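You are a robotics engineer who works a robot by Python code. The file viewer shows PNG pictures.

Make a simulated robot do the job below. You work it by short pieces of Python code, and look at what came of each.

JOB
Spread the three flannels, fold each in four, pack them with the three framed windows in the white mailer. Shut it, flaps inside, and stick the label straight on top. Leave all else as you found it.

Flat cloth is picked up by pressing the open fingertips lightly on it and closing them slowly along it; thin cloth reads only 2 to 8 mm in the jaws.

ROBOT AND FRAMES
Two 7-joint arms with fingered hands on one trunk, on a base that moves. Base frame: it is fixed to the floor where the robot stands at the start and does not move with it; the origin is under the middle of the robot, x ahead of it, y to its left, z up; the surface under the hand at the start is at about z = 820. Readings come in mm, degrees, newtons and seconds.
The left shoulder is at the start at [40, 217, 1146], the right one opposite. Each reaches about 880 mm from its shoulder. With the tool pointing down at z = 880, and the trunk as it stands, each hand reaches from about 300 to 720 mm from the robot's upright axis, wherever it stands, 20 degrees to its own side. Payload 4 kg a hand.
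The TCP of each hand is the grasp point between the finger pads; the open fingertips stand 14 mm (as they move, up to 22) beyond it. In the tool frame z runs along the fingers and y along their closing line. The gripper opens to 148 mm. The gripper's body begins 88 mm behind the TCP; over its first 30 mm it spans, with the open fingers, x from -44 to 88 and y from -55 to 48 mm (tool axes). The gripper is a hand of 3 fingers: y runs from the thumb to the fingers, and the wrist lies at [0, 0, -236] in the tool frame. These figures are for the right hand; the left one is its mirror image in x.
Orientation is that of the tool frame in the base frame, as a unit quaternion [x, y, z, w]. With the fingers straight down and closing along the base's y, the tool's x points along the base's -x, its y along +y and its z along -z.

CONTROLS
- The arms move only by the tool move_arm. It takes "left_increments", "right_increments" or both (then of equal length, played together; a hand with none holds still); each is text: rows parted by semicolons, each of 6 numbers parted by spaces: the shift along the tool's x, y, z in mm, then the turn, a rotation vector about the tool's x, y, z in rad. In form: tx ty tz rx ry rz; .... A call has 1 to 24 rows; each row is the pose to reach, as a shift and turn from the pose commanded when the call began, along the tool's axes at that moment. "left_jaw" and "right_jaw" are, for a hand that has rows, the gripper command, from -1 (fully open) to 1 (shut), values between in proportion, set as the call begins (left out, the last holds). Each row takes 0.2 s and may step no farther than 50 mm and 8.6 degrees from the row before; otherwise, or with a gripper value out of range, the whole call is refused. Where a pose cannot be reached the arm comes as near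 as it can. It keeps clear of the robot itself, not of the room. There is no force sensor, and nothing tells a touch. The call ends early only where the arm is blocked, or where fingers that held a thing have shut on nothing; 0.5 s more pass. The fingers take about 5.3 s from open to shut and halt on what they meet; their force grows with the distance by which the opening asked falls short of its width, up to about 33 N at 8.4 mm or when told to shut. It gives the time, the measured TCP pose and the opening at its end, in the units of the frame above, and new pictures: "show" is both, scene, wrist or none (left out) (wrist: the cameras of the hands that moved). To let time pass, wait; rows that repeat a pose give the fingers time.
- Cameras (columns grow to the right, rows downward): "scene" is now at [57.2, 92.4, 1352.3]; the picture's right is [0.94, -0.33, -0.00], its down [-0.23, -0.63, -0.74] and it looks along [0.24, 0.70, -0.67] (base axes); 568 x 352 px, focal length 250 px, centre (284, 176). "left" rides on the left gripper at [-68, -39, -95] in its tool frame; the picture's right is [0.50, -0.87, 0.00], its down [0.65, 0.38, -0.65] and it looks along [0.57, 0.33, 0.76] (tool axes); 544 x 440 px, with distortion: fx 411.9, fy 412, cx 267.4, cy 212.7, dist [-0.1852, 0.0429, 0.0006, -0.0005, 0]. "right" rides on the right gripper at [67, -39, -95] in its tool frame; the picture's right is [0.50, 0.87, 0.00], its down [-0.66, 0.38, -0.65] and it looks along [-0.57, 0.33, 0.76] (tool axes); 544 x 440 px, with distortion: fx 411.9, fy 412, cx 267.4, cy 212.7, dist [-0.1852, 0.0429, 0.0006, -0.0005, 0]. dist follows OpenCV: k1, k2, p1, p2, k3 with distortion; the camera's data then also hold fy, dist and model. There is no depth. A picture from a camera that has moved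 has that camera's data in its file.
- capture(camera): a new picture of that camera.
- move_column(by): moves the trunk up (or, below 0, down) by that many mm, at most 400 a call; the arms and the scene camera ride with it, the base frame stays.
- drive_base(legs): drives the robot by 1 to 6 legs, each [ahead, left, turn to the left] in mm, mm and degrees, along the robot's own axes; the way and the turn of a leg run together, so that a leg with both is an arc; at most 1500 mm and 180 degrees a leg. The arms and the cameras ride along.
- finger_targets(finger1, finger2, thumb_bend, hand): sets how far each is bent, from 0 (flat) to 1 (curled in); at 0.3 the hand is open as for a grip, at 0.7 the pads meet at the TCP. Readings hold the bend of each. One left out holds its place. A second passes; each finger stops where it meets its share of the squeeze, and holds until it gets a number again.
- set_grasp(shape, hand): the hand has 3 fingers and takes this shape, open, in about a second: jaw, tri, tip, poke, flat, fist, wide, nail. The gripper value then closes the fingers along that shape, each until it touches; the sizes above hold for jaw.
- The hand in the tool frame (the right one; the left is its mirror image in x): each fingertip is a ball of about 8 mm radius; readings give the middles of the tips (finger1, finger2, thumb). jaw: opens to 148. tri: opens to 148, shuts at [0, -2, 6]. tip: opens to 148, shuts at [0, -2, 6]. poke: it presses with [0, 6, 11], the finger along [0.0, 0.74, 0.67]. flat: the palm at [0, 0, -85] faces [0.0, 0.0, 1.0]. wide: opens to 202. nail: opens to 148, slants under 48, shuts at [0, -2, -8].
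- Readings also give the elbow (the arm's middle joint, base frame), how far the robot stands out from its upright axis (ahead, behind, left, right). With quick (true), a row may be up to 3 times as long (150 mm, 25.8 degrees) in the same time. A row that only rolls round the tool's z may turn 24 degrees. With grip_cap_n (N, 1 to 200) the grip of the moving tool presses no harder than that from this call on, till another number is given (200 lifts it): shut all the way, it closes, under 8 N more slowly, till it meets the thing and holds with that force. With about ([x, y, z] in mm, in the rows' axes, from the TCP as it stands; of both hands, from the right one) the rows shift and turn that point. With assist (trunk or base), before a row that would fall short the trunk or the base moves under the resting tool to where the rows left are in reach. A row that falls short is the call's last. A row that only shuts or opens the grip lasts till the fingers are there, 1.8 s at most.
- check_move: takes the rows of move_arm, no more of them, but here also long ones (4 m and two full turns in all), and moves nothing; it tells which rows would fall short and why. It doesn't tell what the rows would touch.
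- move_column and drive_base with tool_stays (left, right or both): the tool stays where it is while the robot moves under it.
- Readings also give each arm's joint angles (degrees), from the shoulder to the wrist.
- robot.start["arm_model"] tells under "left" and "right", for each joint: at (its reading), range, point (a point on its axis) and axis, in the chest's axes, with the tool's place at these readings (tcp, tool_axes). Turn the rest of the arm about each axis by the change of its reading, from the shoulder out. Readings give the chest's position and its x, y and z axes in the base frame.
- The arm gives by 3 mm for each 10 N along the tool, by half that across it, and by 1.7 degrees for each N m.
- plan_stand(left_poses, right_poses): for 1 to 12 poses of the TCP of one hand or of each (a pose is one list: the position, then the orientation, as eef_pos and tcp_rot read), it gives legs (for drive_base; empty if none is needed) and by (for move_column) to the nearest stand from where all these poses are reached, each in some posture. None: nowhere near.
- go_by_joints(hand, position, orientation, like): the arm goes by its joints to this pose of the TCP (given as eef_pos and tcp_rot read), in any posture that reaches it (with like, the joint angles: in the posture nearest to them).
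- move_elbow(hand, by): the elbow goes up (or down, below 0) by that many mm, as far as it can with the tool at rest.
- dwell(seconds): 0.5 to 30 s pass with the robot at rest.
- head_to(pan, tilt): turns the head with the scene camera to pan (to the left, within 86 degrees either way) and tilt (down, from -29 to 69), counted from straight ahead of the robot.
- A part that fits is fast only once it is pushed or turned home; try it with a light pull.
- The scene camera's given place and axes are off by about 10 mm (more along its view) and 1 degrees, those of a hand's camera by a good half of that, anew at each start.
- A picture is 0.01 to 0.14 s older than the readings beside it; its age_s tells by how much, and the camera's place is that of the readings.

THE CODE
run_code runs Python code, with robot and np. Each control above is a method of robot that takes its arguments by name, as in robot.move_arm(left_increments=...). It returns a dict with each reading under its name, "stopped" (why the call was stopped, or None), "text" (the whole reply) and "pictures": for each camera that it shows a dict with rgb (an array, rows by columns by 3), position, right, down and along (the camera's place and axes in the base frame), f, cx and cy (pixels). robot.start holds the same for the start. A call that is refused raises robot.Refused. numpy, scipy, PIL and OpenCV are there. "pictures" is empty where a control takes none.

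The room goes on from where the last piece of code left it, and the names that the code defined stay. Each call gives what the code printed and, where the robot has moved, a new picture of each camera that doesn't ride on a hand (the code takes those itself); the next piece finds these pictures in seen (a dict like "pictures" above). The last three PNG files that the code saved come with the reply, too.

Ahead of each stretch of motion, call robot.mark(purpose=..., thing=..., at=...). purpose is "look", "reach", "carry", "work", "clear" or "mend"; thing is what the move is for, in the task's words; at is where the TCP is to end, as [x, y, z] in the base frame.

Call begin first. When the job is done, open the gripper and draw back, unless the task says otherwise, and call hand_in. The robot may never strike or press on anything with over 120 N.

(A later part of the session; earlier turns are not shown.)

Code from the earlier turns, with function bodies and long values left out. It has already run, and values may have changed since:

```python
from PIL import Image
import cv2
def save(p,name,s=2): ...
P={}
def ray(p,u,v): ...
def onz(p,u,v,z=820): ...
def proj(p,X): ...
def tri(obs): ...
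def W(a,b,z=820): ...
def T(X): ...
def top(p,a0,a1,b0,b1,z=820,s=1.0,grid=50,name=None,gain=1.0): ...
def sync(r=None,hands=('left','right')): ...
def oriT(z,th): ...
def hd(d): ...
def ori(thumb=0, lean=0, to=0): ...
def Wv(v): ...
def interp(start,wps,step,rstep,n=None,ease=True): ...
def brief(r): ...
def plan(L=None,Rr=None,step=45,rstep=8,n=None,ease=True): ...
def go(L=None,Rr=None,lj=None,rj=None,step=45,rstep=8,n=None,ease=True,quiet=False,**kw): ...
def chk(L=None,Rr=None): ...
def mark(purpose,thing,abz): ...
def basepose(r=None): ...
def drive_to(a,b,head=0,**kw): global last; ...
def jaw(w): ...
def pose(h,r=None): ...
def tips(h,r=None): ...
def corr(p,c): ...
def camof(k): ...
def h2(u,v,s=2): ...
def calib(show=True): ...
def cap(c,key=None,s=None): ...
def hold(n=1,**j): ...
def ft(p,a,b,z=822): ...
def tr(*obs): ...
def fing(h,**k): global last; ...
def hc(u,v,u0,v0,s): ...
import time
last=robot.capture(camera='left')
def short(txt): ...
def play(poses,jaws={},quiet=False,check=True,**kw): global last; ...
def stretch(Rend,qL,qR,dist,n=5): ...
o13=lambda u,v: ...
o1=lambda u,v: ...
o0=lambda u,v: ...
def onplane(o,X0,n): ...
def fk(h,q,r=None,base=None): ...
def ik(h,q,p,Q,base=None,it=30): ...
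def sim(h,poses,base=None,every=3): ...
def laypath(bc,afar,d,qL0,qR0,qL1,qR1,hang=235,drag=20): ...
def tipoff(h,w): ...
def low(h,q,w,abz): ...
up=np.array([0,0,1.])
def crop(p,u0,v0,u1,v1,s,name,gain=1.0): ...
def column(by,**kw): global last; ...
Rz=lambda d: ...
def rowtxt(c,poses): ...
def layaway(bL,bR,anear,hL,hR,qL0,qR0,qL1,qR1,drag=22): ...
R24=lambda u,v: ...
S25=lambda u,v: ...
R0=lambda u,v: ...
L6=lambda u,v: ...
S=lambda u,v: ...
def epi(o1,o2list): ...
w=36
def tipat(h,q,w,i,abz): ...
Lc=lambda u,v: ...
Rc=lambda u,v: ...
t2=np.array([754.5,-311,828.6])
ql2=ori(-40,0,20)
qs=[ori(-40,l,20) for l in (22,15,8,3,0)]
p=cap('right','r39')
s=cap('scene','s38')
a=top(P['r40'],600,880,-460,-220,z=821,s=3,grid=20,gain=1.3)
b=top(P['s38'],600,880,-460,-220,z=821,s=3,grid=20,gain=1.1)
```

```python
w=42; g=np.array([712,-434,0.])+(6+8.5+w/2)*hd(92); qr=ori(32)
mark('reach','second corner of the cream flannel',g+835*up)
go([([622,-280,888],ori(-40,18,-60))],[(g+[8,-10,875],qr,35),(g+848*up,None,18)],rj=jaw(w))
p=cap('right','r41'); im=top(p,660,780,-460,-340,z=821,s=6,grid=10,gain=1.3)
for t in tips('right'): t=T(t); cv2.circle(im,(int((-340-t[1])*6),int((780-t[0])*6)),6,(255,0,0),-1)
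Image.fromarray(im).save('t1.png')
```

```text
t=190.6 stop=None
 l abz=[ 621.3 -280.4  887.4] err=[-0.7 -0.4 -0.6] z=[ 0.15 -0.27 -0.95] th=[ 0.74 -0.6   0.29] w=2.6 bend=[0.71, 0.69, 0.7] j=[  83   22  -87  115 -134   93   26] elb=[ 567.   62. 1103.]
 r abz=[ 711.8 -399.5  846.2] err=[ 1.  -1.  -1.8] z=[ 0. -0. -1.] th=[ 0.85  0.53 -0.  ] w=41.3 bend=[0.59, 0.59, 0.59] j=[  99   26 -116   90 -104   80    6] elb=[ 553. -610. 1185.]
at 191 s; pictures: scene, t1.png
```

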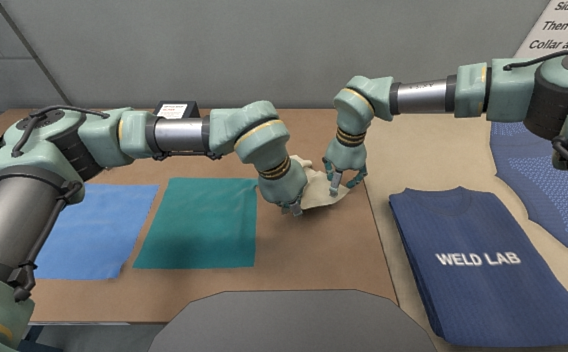

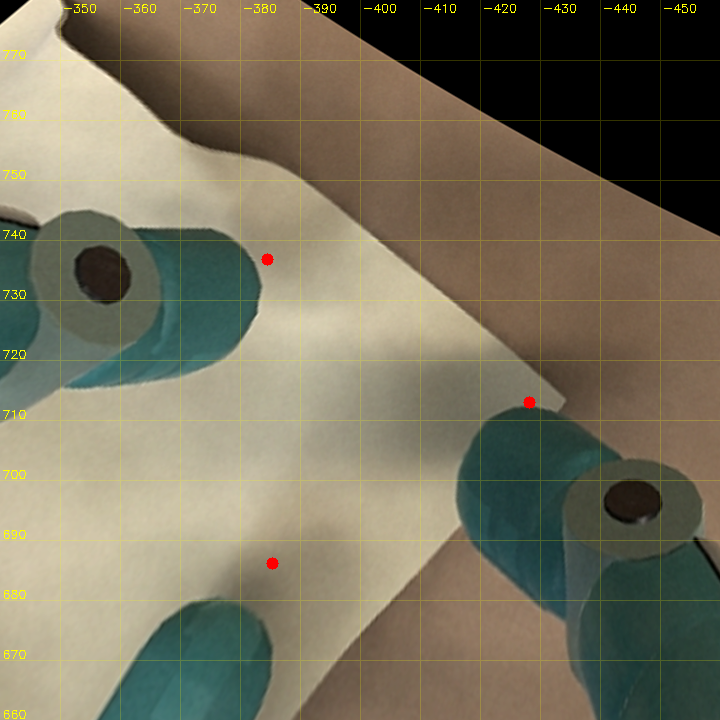

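```python
mark('work','pinch the second corner of the cream flannel',g+835*up)
go(Rr=[(g+[0,1,834.5],None,7)],quiet=True); print([T(t).round(1) for t in tips('right')])
hold(1,rj=1); print(last['right_fingertips']); crop(cap('right','r42'),80,60,420,340,3,'c.png',1.5);
```

```text
[array([ 712.8, -427.4,  829.2]), array([ 685.7, -384.4,  828.9]), array([ 736.8, -383.3,  829.2])]
t=194.7 stop=None
 l abz=[ 621.2 -280.8  887.4] err=[-0.8 -0.8 -0.6] z=[ 0.15 -0.27 -0.95] th=[ 0.74 -0.6   0.29] w=2.6 bend=[0.71, 0.69, 0.7] j=[  83   21  -87  115 -134   93   26] elb=[ 567.   62. 1103.]
 r abz=[ 712.6 -398.7  834.6] err=[ 1.8 -1.2  0.1] z=[ 0. -0. -1.] th=[0.85 0.53 0.  ] w=0.0 bend=[0.7, 0.71, 0.7] j=[  98   25 -116   90 -105   80    6] elb=[ 556. -608. 1177.]
[[6.7, 3.2, 4.5], [-5.0, 4.8, 5.4], [0.2, -4.9, 4.9]]
at 195 s; pictures: scene, c.png
```

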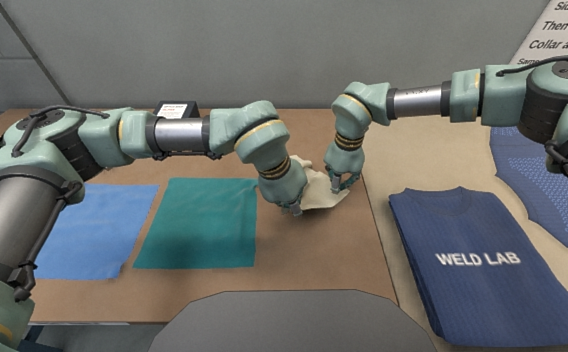

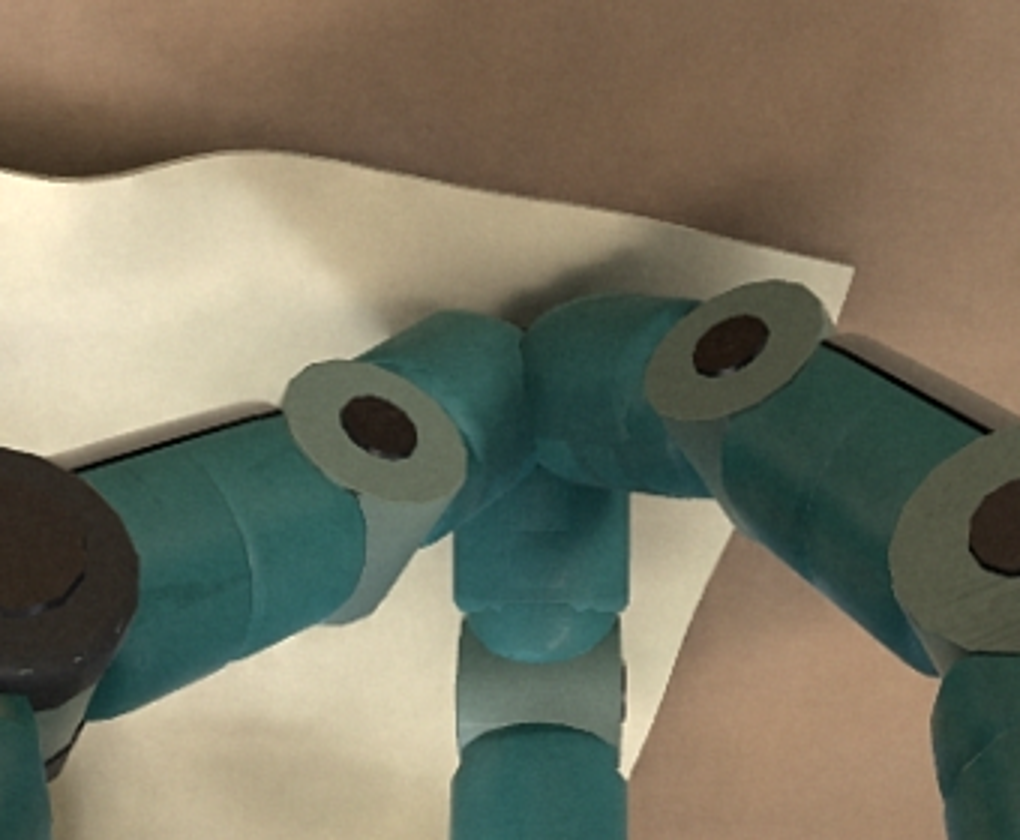

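```python
w=76; g=np.array([712.5,-434,0.])+(-9.5+8.5+w/2)*hd(92)+[-1.2,1,0]
mark('mend','second corner of the cream flannel',g+835*up)
go(Rr=[(g+843*up,None,5),(g+843.1*up,None,.012)],rj=jaw(w),ease=False,quiet=True)
go(Rr=[(g+834*up,None,5)],ease=False,quiet=True); print([T(t).round(1) for t in tips('right')])
a=crop(cap('right','r43'),0,40,544,340,1.5,None,1.5)
hold(1,rj=jaw(35),quiet=True); print(last['right_fingertips']); b=crop(cap('right','r44'),0,40,544,340,1.5,None,1.5)
Image.fromarray(np.vstack([a,b])).save('c.png')
```

```text
[array([ 712.8, -441.4,  828.9]), array([ 670.2, -374. ,  829.4]), array([ 748.8, -372.1,  829. ])]
[[5.6, 0.8, -2.9], [-8.9, 3.6, -0.6], [0.2, -12.0, 1.5]]
at 200 s; pictures: scene, c.png
```

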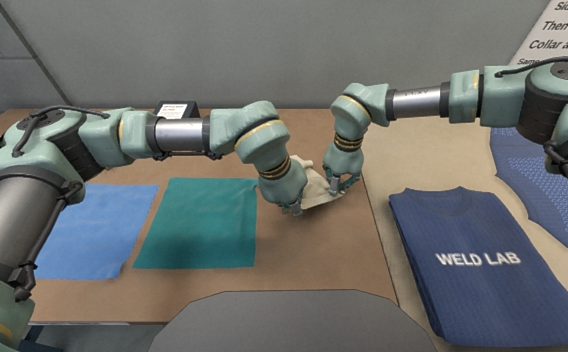

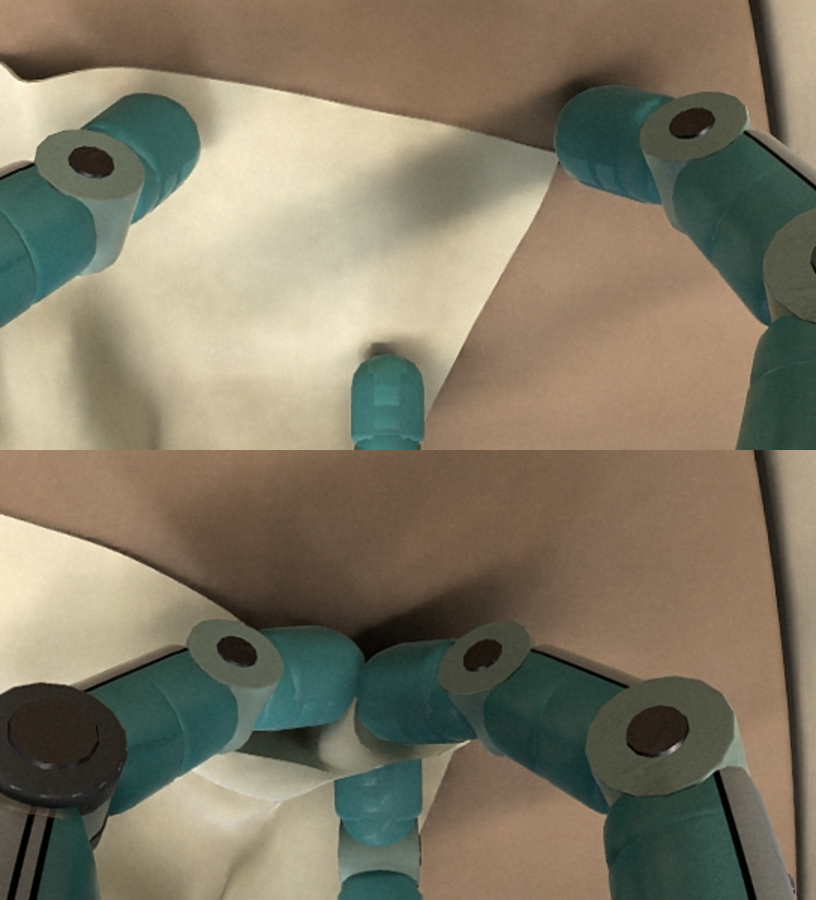

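```python
hold(1,rj=1,quiet=True); print(last['right_fingertips'])
mark('carry','cream flannel by two corners',[690,-420,880])
go([([625,-275,895],None)],[(g+850*up,None,10),([695,-415,890],ori(10),20)]); print(last['right_fingertips'])
s=cap('scene','s39'); crop(s,250,120,390,230,7,'c.png',1.0); cap('right','r45',1.5); cap('left','l35',1.5);
```

```text
[[5.8, 4.3, 2.8], [-8.6, 4.7, 3.0], [0.1, -7.3, 3.0]]
t=202.7 stop=None
 l abz=[ 624.8 -276.2  894.6] err=[-0.2 -1.2 -0.4] z=[ 0.15 -0.27 -0.95] th=[ 0.74 -0.6   0.29] w=2.6 bend=[0.71, 0.69, 0.7] j=[  84   22  -87  115 -133   94   25] elb=[ 567.   65. 1107.]
 r abz=[ 695.7 -415.6  888.9] err=[ 0.7 -0.6 -1.1] z=[ 0.  0. -1.] th=[0.98 0.17 0.  ] w=11.2 bend=[0.72, 0.7, 0.68] j=[ 104   30 -114   96 -105   85   27] elb=[ 537. -636. 1208.]
[[5.3, 4.9, 3.1], [-10.2, 4.8, 2.4], [0.1, -7.3, 3.0]]
at 203 s; pictures: scene, c.png, right.png, left.png
```

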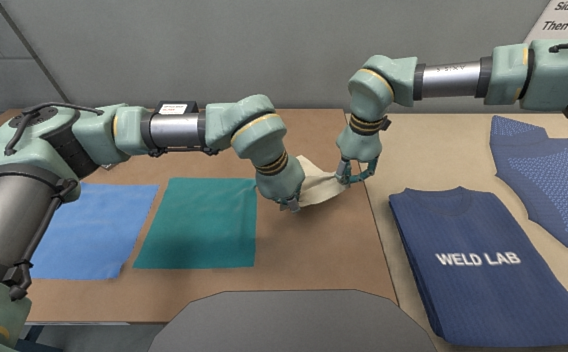

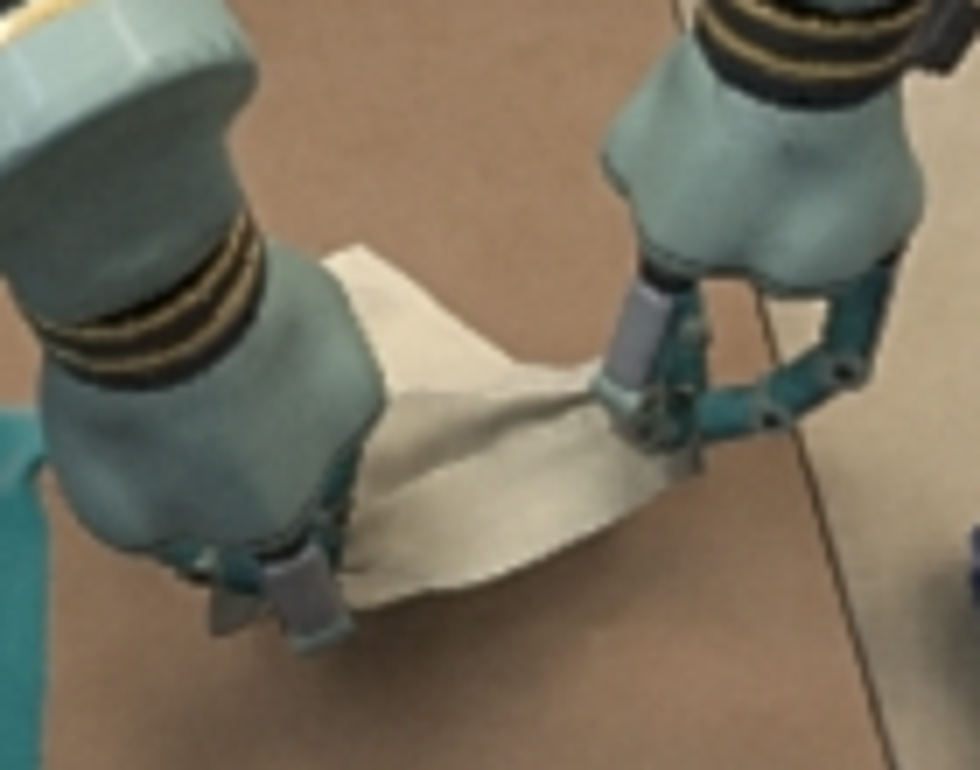

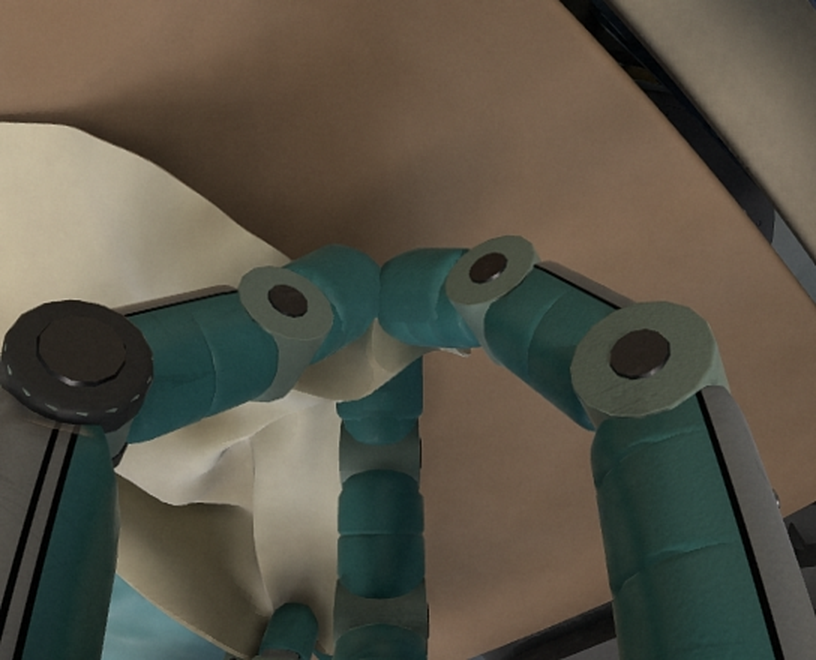

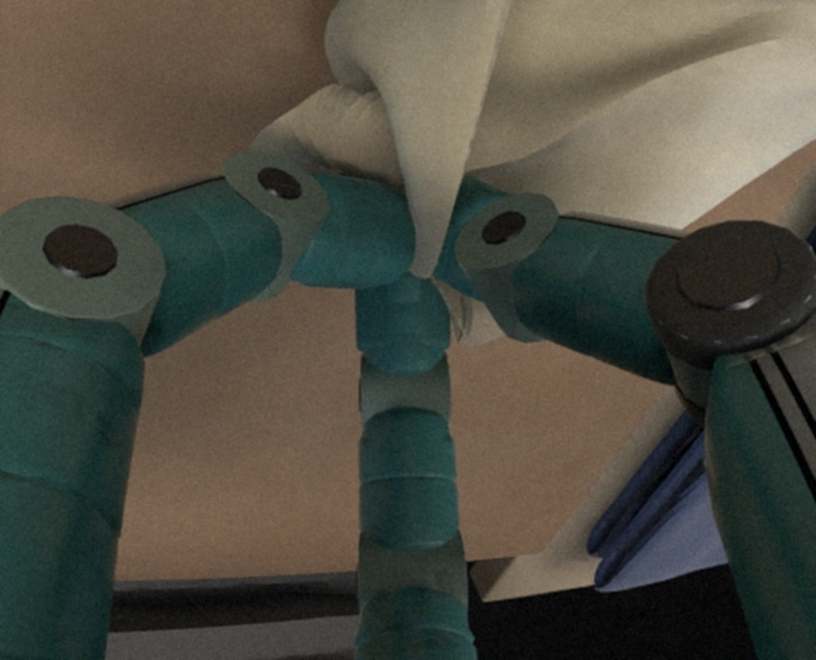

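```python
bc=-335
mark('work','spread the cream flannel between the hands',[700,bc-80,1095])
go([([665,bc+76,990],ori(-45,17,-80),35),([700,bc+80,1095],ori(-50,15,-90),30)],[([695,bc-78,990],ori(0,10,90),35),([700,bc-80,1095],ori(-10,15,90),30)]); time.sleep(2)
s=cap('scene','s40'); crop(s,210,50,450,250,4.5,'c.png',1.0); cap('right','r46',1.5); cap('left','l36',1.5);
```

```text
t=204.9 stop=None
 l abz=[ 699.6 -256.3 1093.9] err=[-0.4 -1.3 -1.1] z=[-0.   -0.26 -0.96] th=[ 0.65 -0.74  0.2 ] w=2.6 bend=[0.71, 0.69, 0.7] j=[ 107   18  -83   81 -105  109  -18] elb=[ 559.   39. 1250.]
 r abz=[ 701.  -415.2 1093.2] err=[ 1.  -0.2 -1.8] z=[-0.    0.26 -0.97] th=[ 0.99 -0.16 -0.05] w=11.2 bend=[0.71, 0.7, 0.68] j=[ 118   36 -103   86  -89  102   27] elb=[ 494. -665. 1287.]
at 208 s; pictures: scene, c.png, right.png, left.png
```

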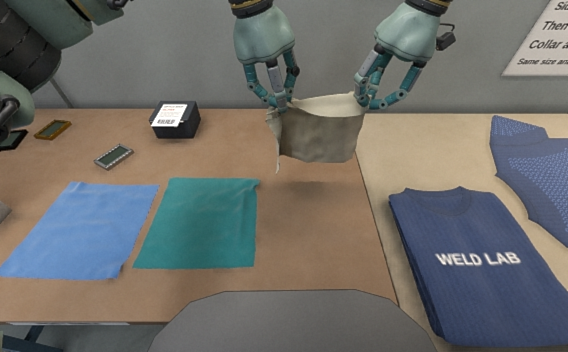

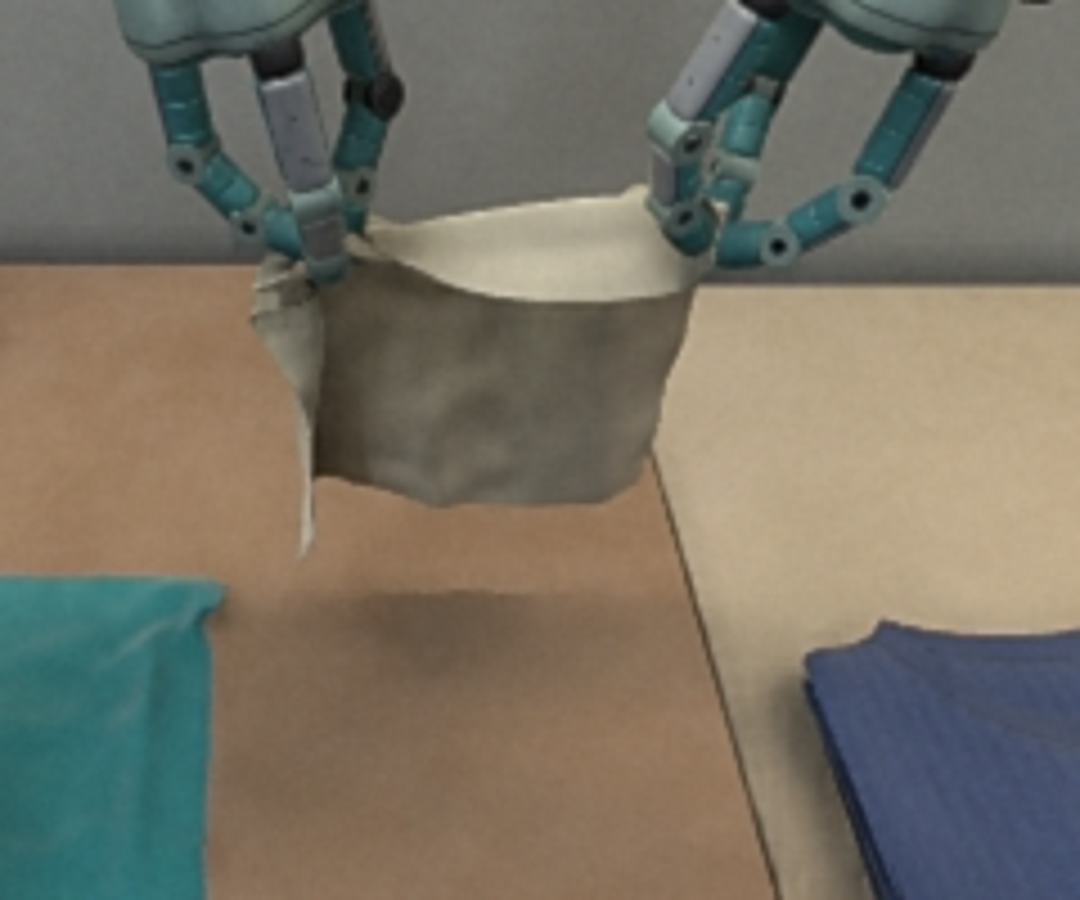

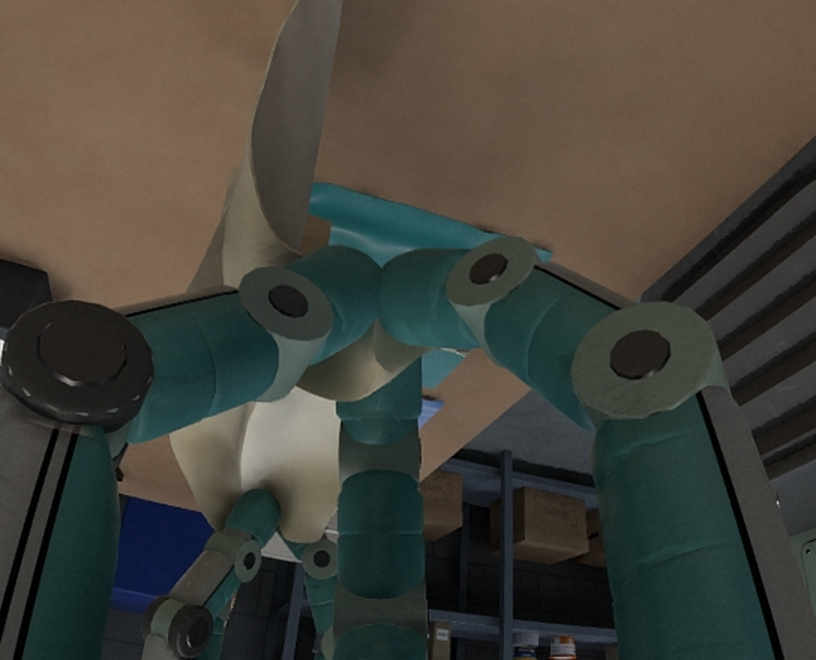

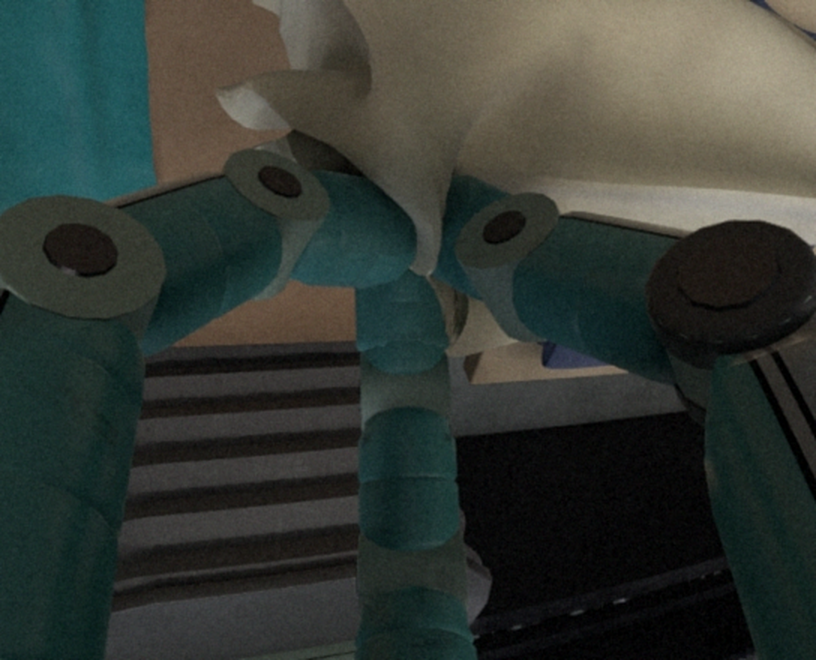

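```python
crop(P['s40'],255,85,315,185,10,'c.png',1.5); crop(P['l36'],100,0,340,160,4.5,'c2.png',2.0); crop(P['l35'],120,0,360,160,4.5,'c3.png',2.0);
```

```text
at 208 s; pictures: c.png, c2.png, c3.png
```

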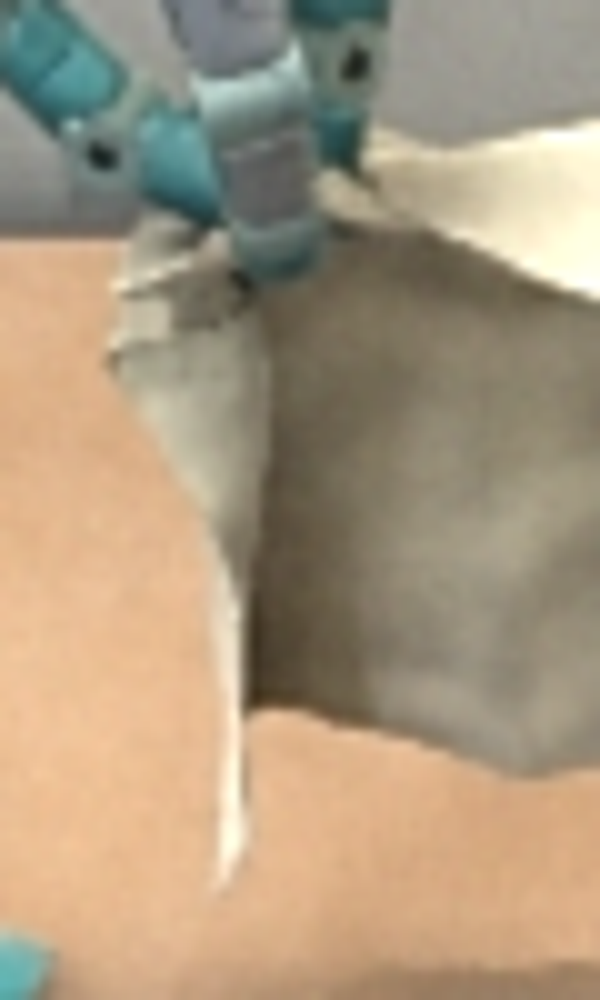

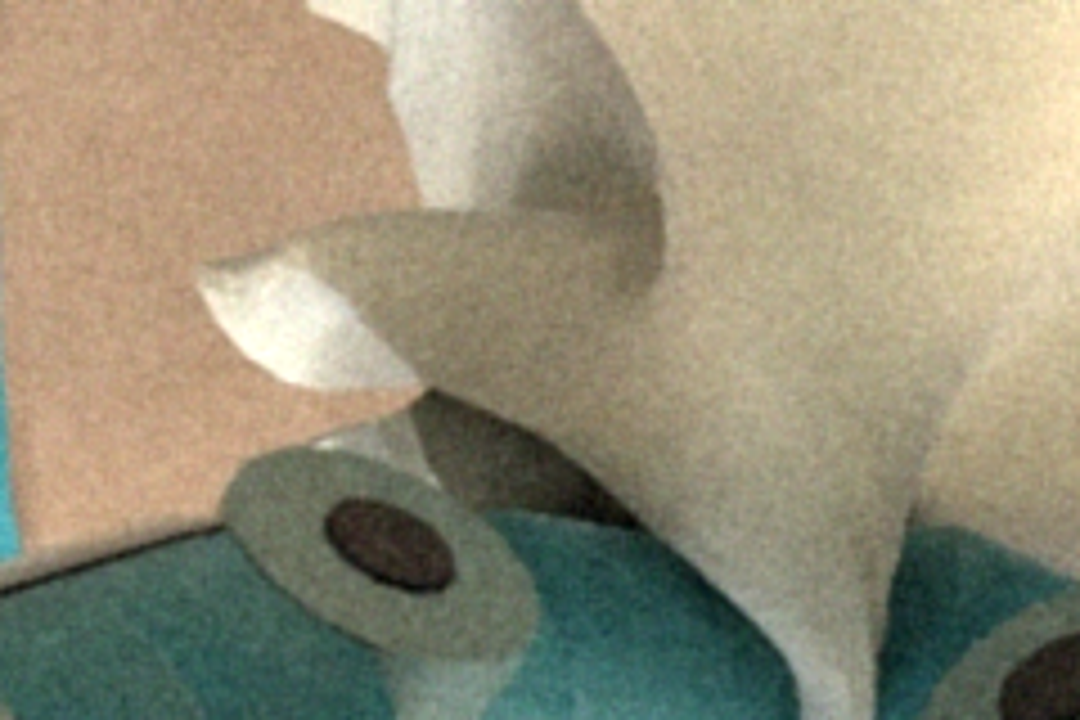

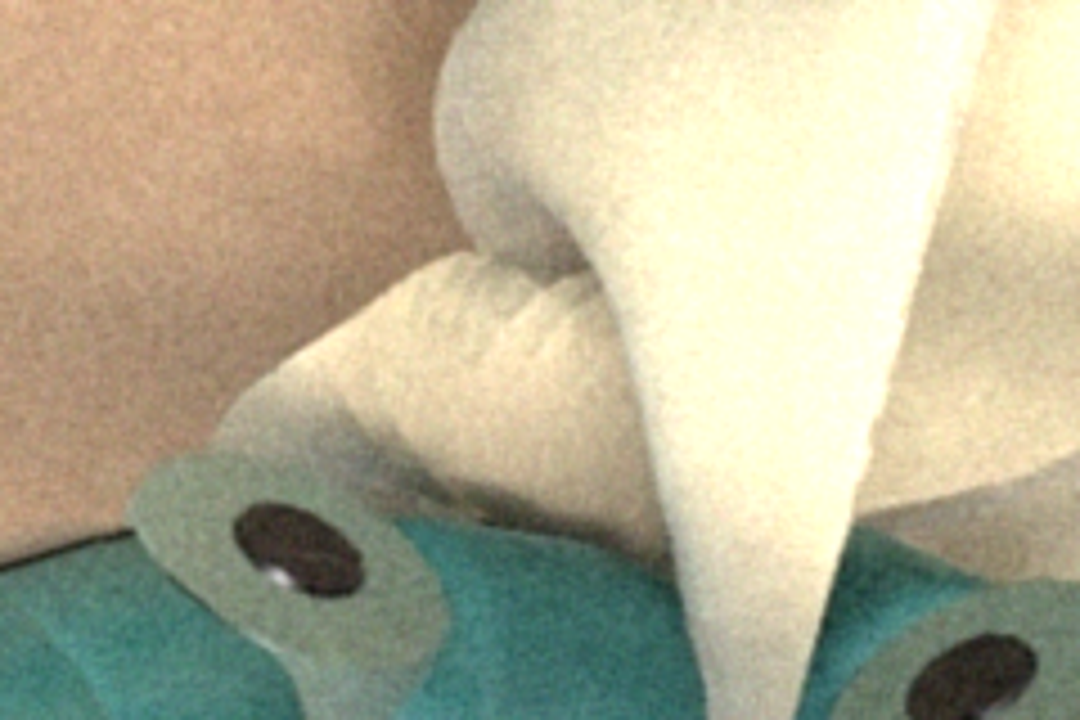

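```python
mark('work','lay the cream flannel out flat',[790,bc-55,1060])
go([([790,bc+105,1052],ori(-85,10,-90))],[([790,bc-57,1066],ori(-14,12,90))],step=18); time.sleep(2)
s=cap('scene','s41'); crop(s,210,50,450,250,4.5,'c.png',1.0); cap('left','l37',1.5);
```

```text
t=210.1 stop=None
 l abz=[ 790.1 -232.  1052. ] err=[ 0.1 -2.   0. ] z=[-0.   -0.18 -0.98] th=[ 0.09 -0.98  0.18] w=2.3 bend=[0.71, 0.7, 0.7] j=[ 106    9  -95   54 -104  110  -74] elb=[ 569.  -15. 1244.]
 r abz=[ 790.6 -390.2 1064.6] err=[ 0.6  1.8 -1.4] z=[-0.    0.22 -0.98] th=[ 0.97 -0.23 -0.05] w=11.2 bend=[0.72, 0.7, 0.68] j=[ 113   21 -107   59  -90  104   17] elb=[ 543. -580. 1270.]
at 212 s; pictures: scene, c.png, left.png
```

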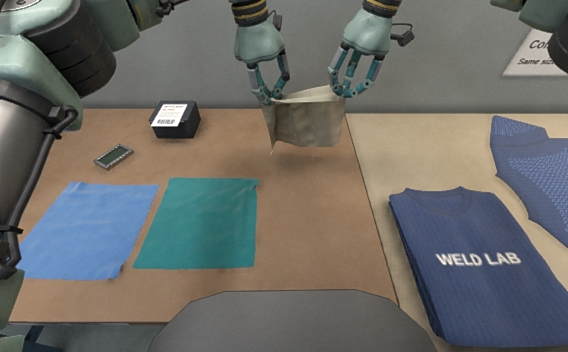

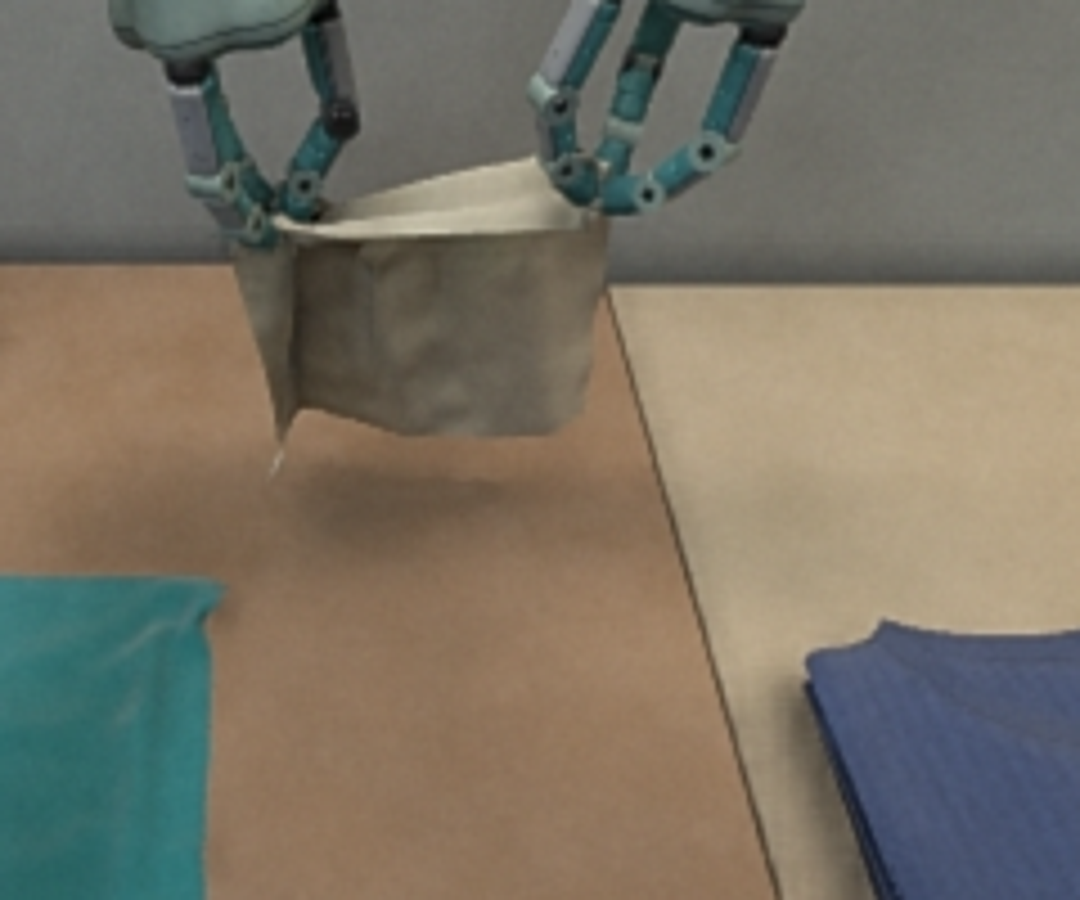

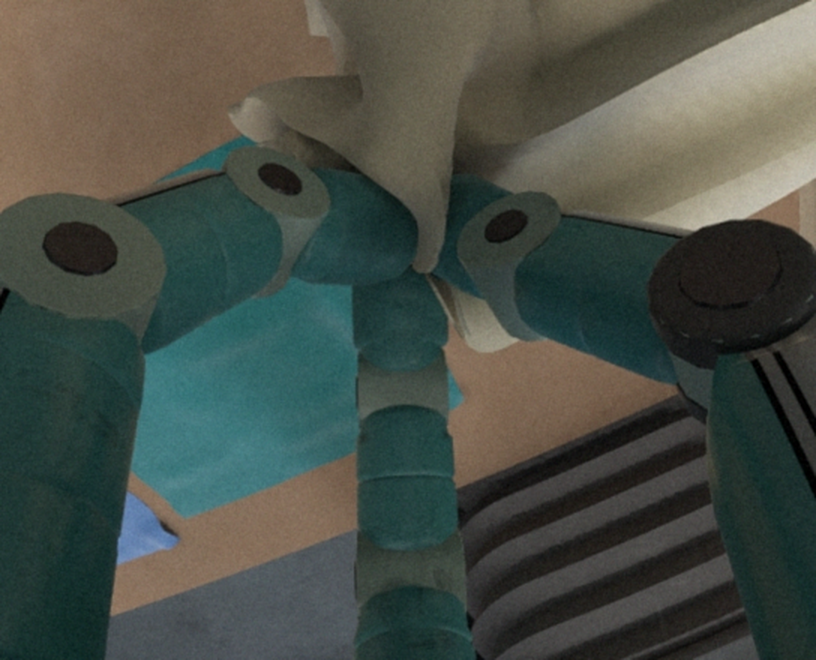

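```python
qL=ori(-80,4,-90); qR=ori(-14,4,90)
Lp=[([786,-238,1030],None,12),([772,-262,1000],None,14),([715,-269,965],None,24),([640,-269,905],qL,26),([560,-269,868],None,26),([535,-269,862],None,15),([535,-269,840],None,9)]
Rp=[([786,-394,1040],None,13.5),([772,-418,1004],None,15.4),([715,-425,965],None,24),([640,-425,905],qR,26),([560,-425,868],None,26),([535,-425,862],None,15),([535,-425,840],None,9)]
mark('work','lay the cream flannel out flat',[535,-425,840])
go(Lp,Rp)
s=cap('scene','s42'); top(s,400,800,-520,-120,z=821,s=2.5,grid=20,name='t1.png'); cap('left','l38',1.5); cap('right','r47',1.5);
```

```text
t=216.3 stop=None
 l abz=[ 533.7 -270.6  839.5] err=[-1.3 -1.6 -0.5] z=[ 0.   -0.07 -1.  ] th=[ 0.18 -0.98  0.07] w=2.3 bend=[0.71, 0.7, 0.7] j=[  85   15  -98  120 -130   97   -3] elb=[ 577.   20. 1106.]
 r abz=[ 535.9 -425.8  838.3] err=[ 0.9 -0.8 -1.7] z=[ 0.    0.07 -1.  ] th=[ 0.97 -0.24 -0.01] w=11.2 bend=[0.72, 0.7, 0.68] j=[  98   43 -115  133 -122   80   81] elb=[ 500. -704. 1169.]
at 217 s; pictures: scene, t1.png, left.png, right.png
```

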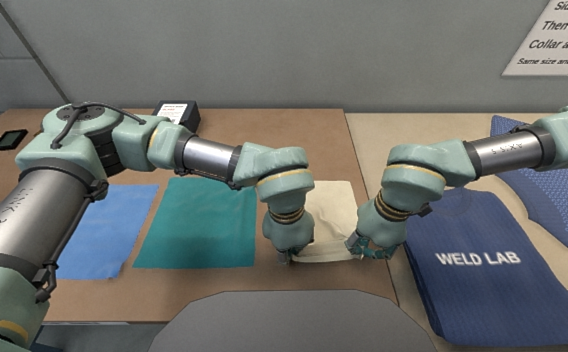

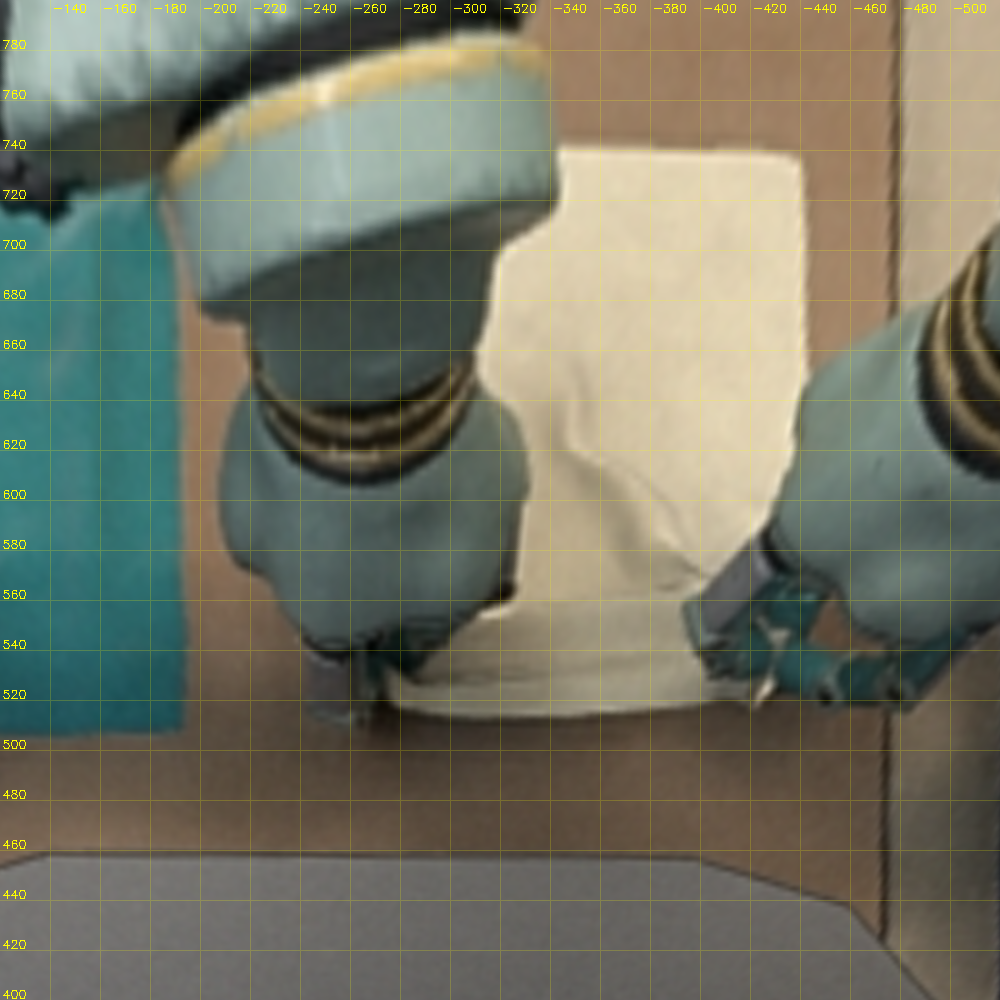

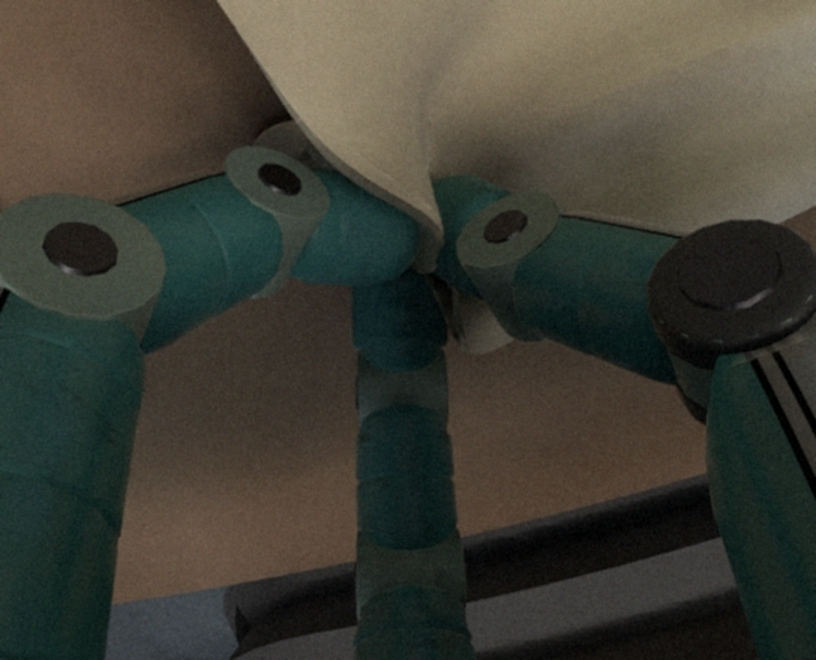

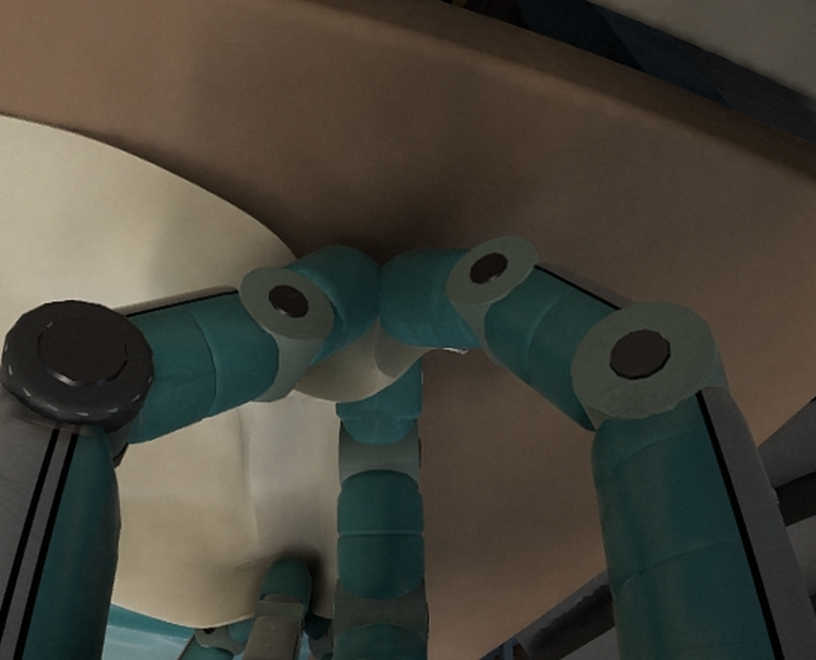

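```python
mark('clear','cream flannel',[530,-200,930])
go([([532,-263,840],None,1.7),([526,-252,850],None,5),([530,-205,925],ori(-40),25)],[([533,-429,840],None,1.1),([527,-437,850],None,4.5),([520,-450,925],ori(-10),22)],lj=jaw(46),rj=jaw(50),ease=False)
s=cap('scene','s43'); top(s,400,800,-520,-120,z=821,s=2.5,grid=20,name='t1.png'); cap('left','l39',1.5); cap('right','r48',1.5);
```

```text
t=220.0 stop=None
 l abz=[ 528.7 -205.6  924.4] err=[-1.3 -0.6 -0.6] z=[-0. -0. -1.] th=[ 0.77 -0.64 -0.  ] w=45.8 bend=[0.58, 0.58, 0.58] j=[  90   23  -86  127 -125  114   28] elb=[ 567.   71. 1146.]
 r abz=[ 520.7 -451.1  923.8] err=[ 0.7 -1.1 -1.2] z=[ 0. -0. -1.] th=[ 0.99 -0.17  0.  ] w=50.7 bend=[0.56, 0.56, 0.56] j=[ 111   46 -112  137 -112   89   72] elb=[ 475. -718. 1232.]
at 220 s; pictures: scene, t1.png, left.png, right.png
```

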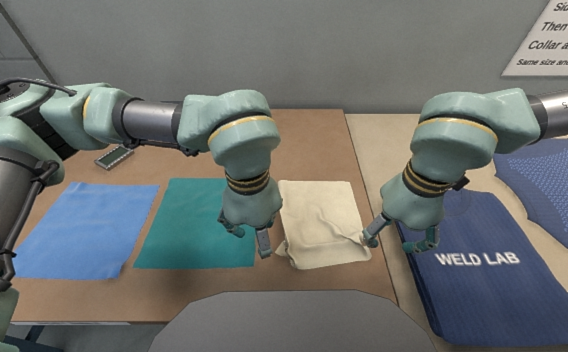

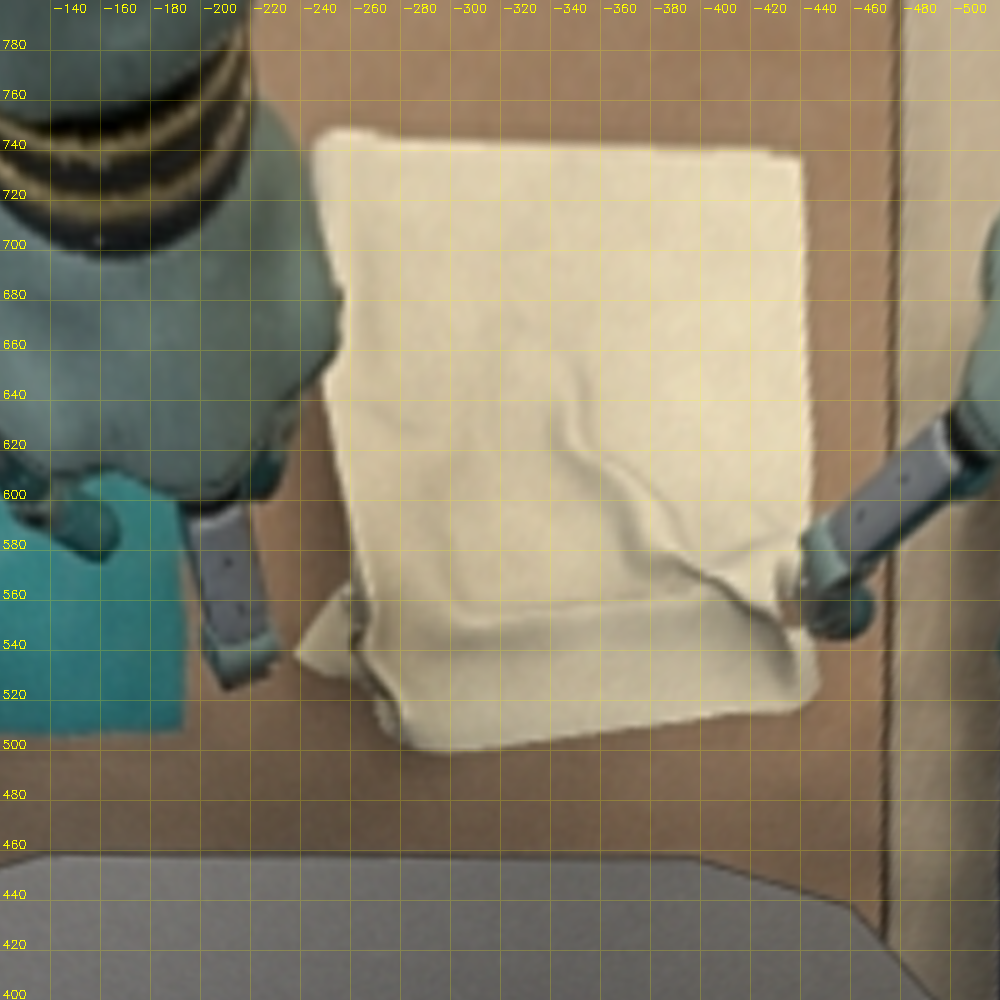

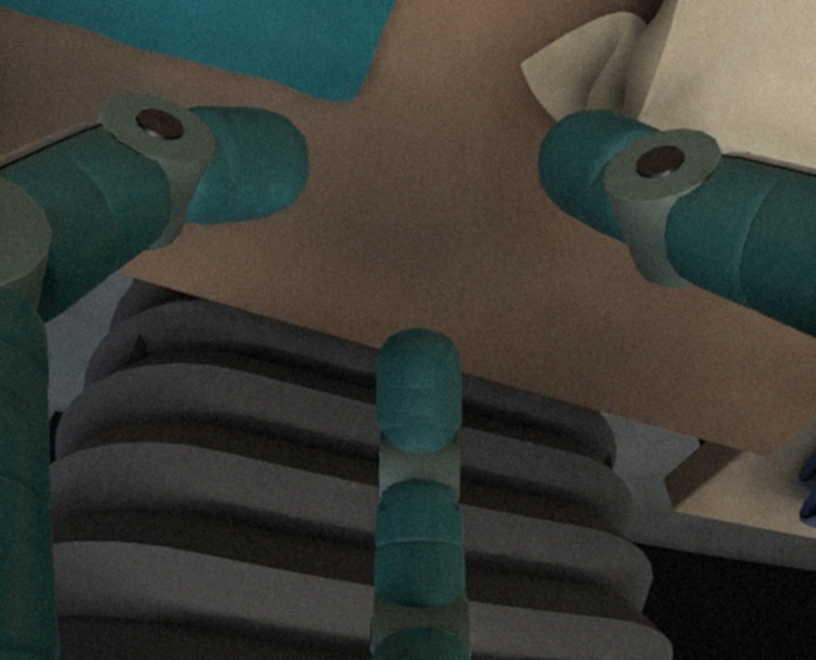

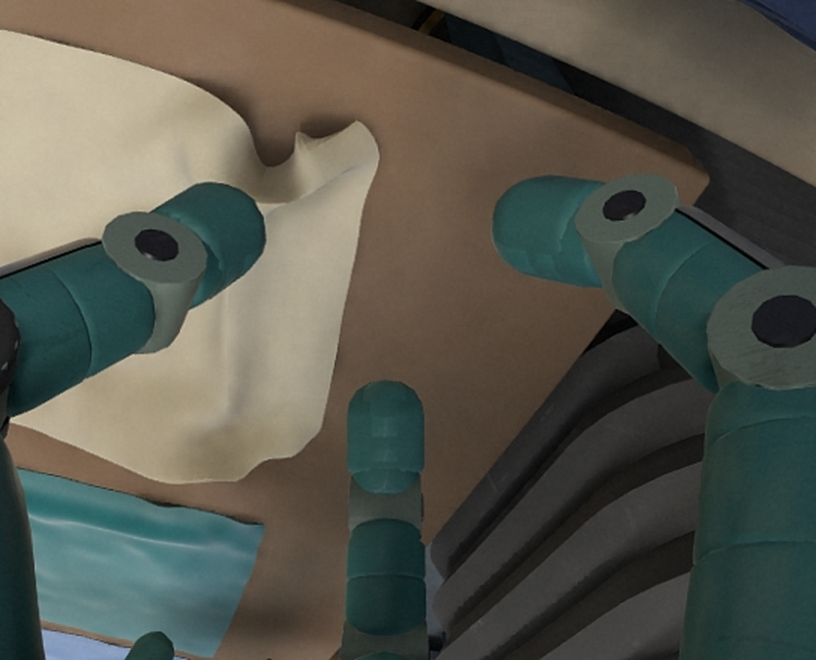

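```python
p=cap('scene','s44',2)
top(p,420,900,-520,-100,z=822,s=2,grid=50,name='top44.png')
print(brief(last) if callable(brief) else '')
```

```text
t=220.0 stop=None
 l abz=[ 528.7 -205.6  924.4] err=[-1.3 -0.6 -0.6] z=[-0. -0. -1.] th=[ 0.77 -0.64 -0.  ] w=45.8 bend=[0.58, 0.58, 0.58] j=[  90   23  -86  127 -125  114   28] elb=[ 567.   71. 1146.]
 r abz=[ 520.7 -451.1  923.8] err=[ 0.7 -1.1 -1.2] z=[ 0. -0. -1.] th=[ 0.99 -0.17  0.  ] w=50.7 bend=[0.56, 0.56, 0.56] j=[ 111   46 -112  137 -112   89   72] elb=[ 475. -718. 1232.]
None
at 220 s; pictures: scene.png, top44.png
```

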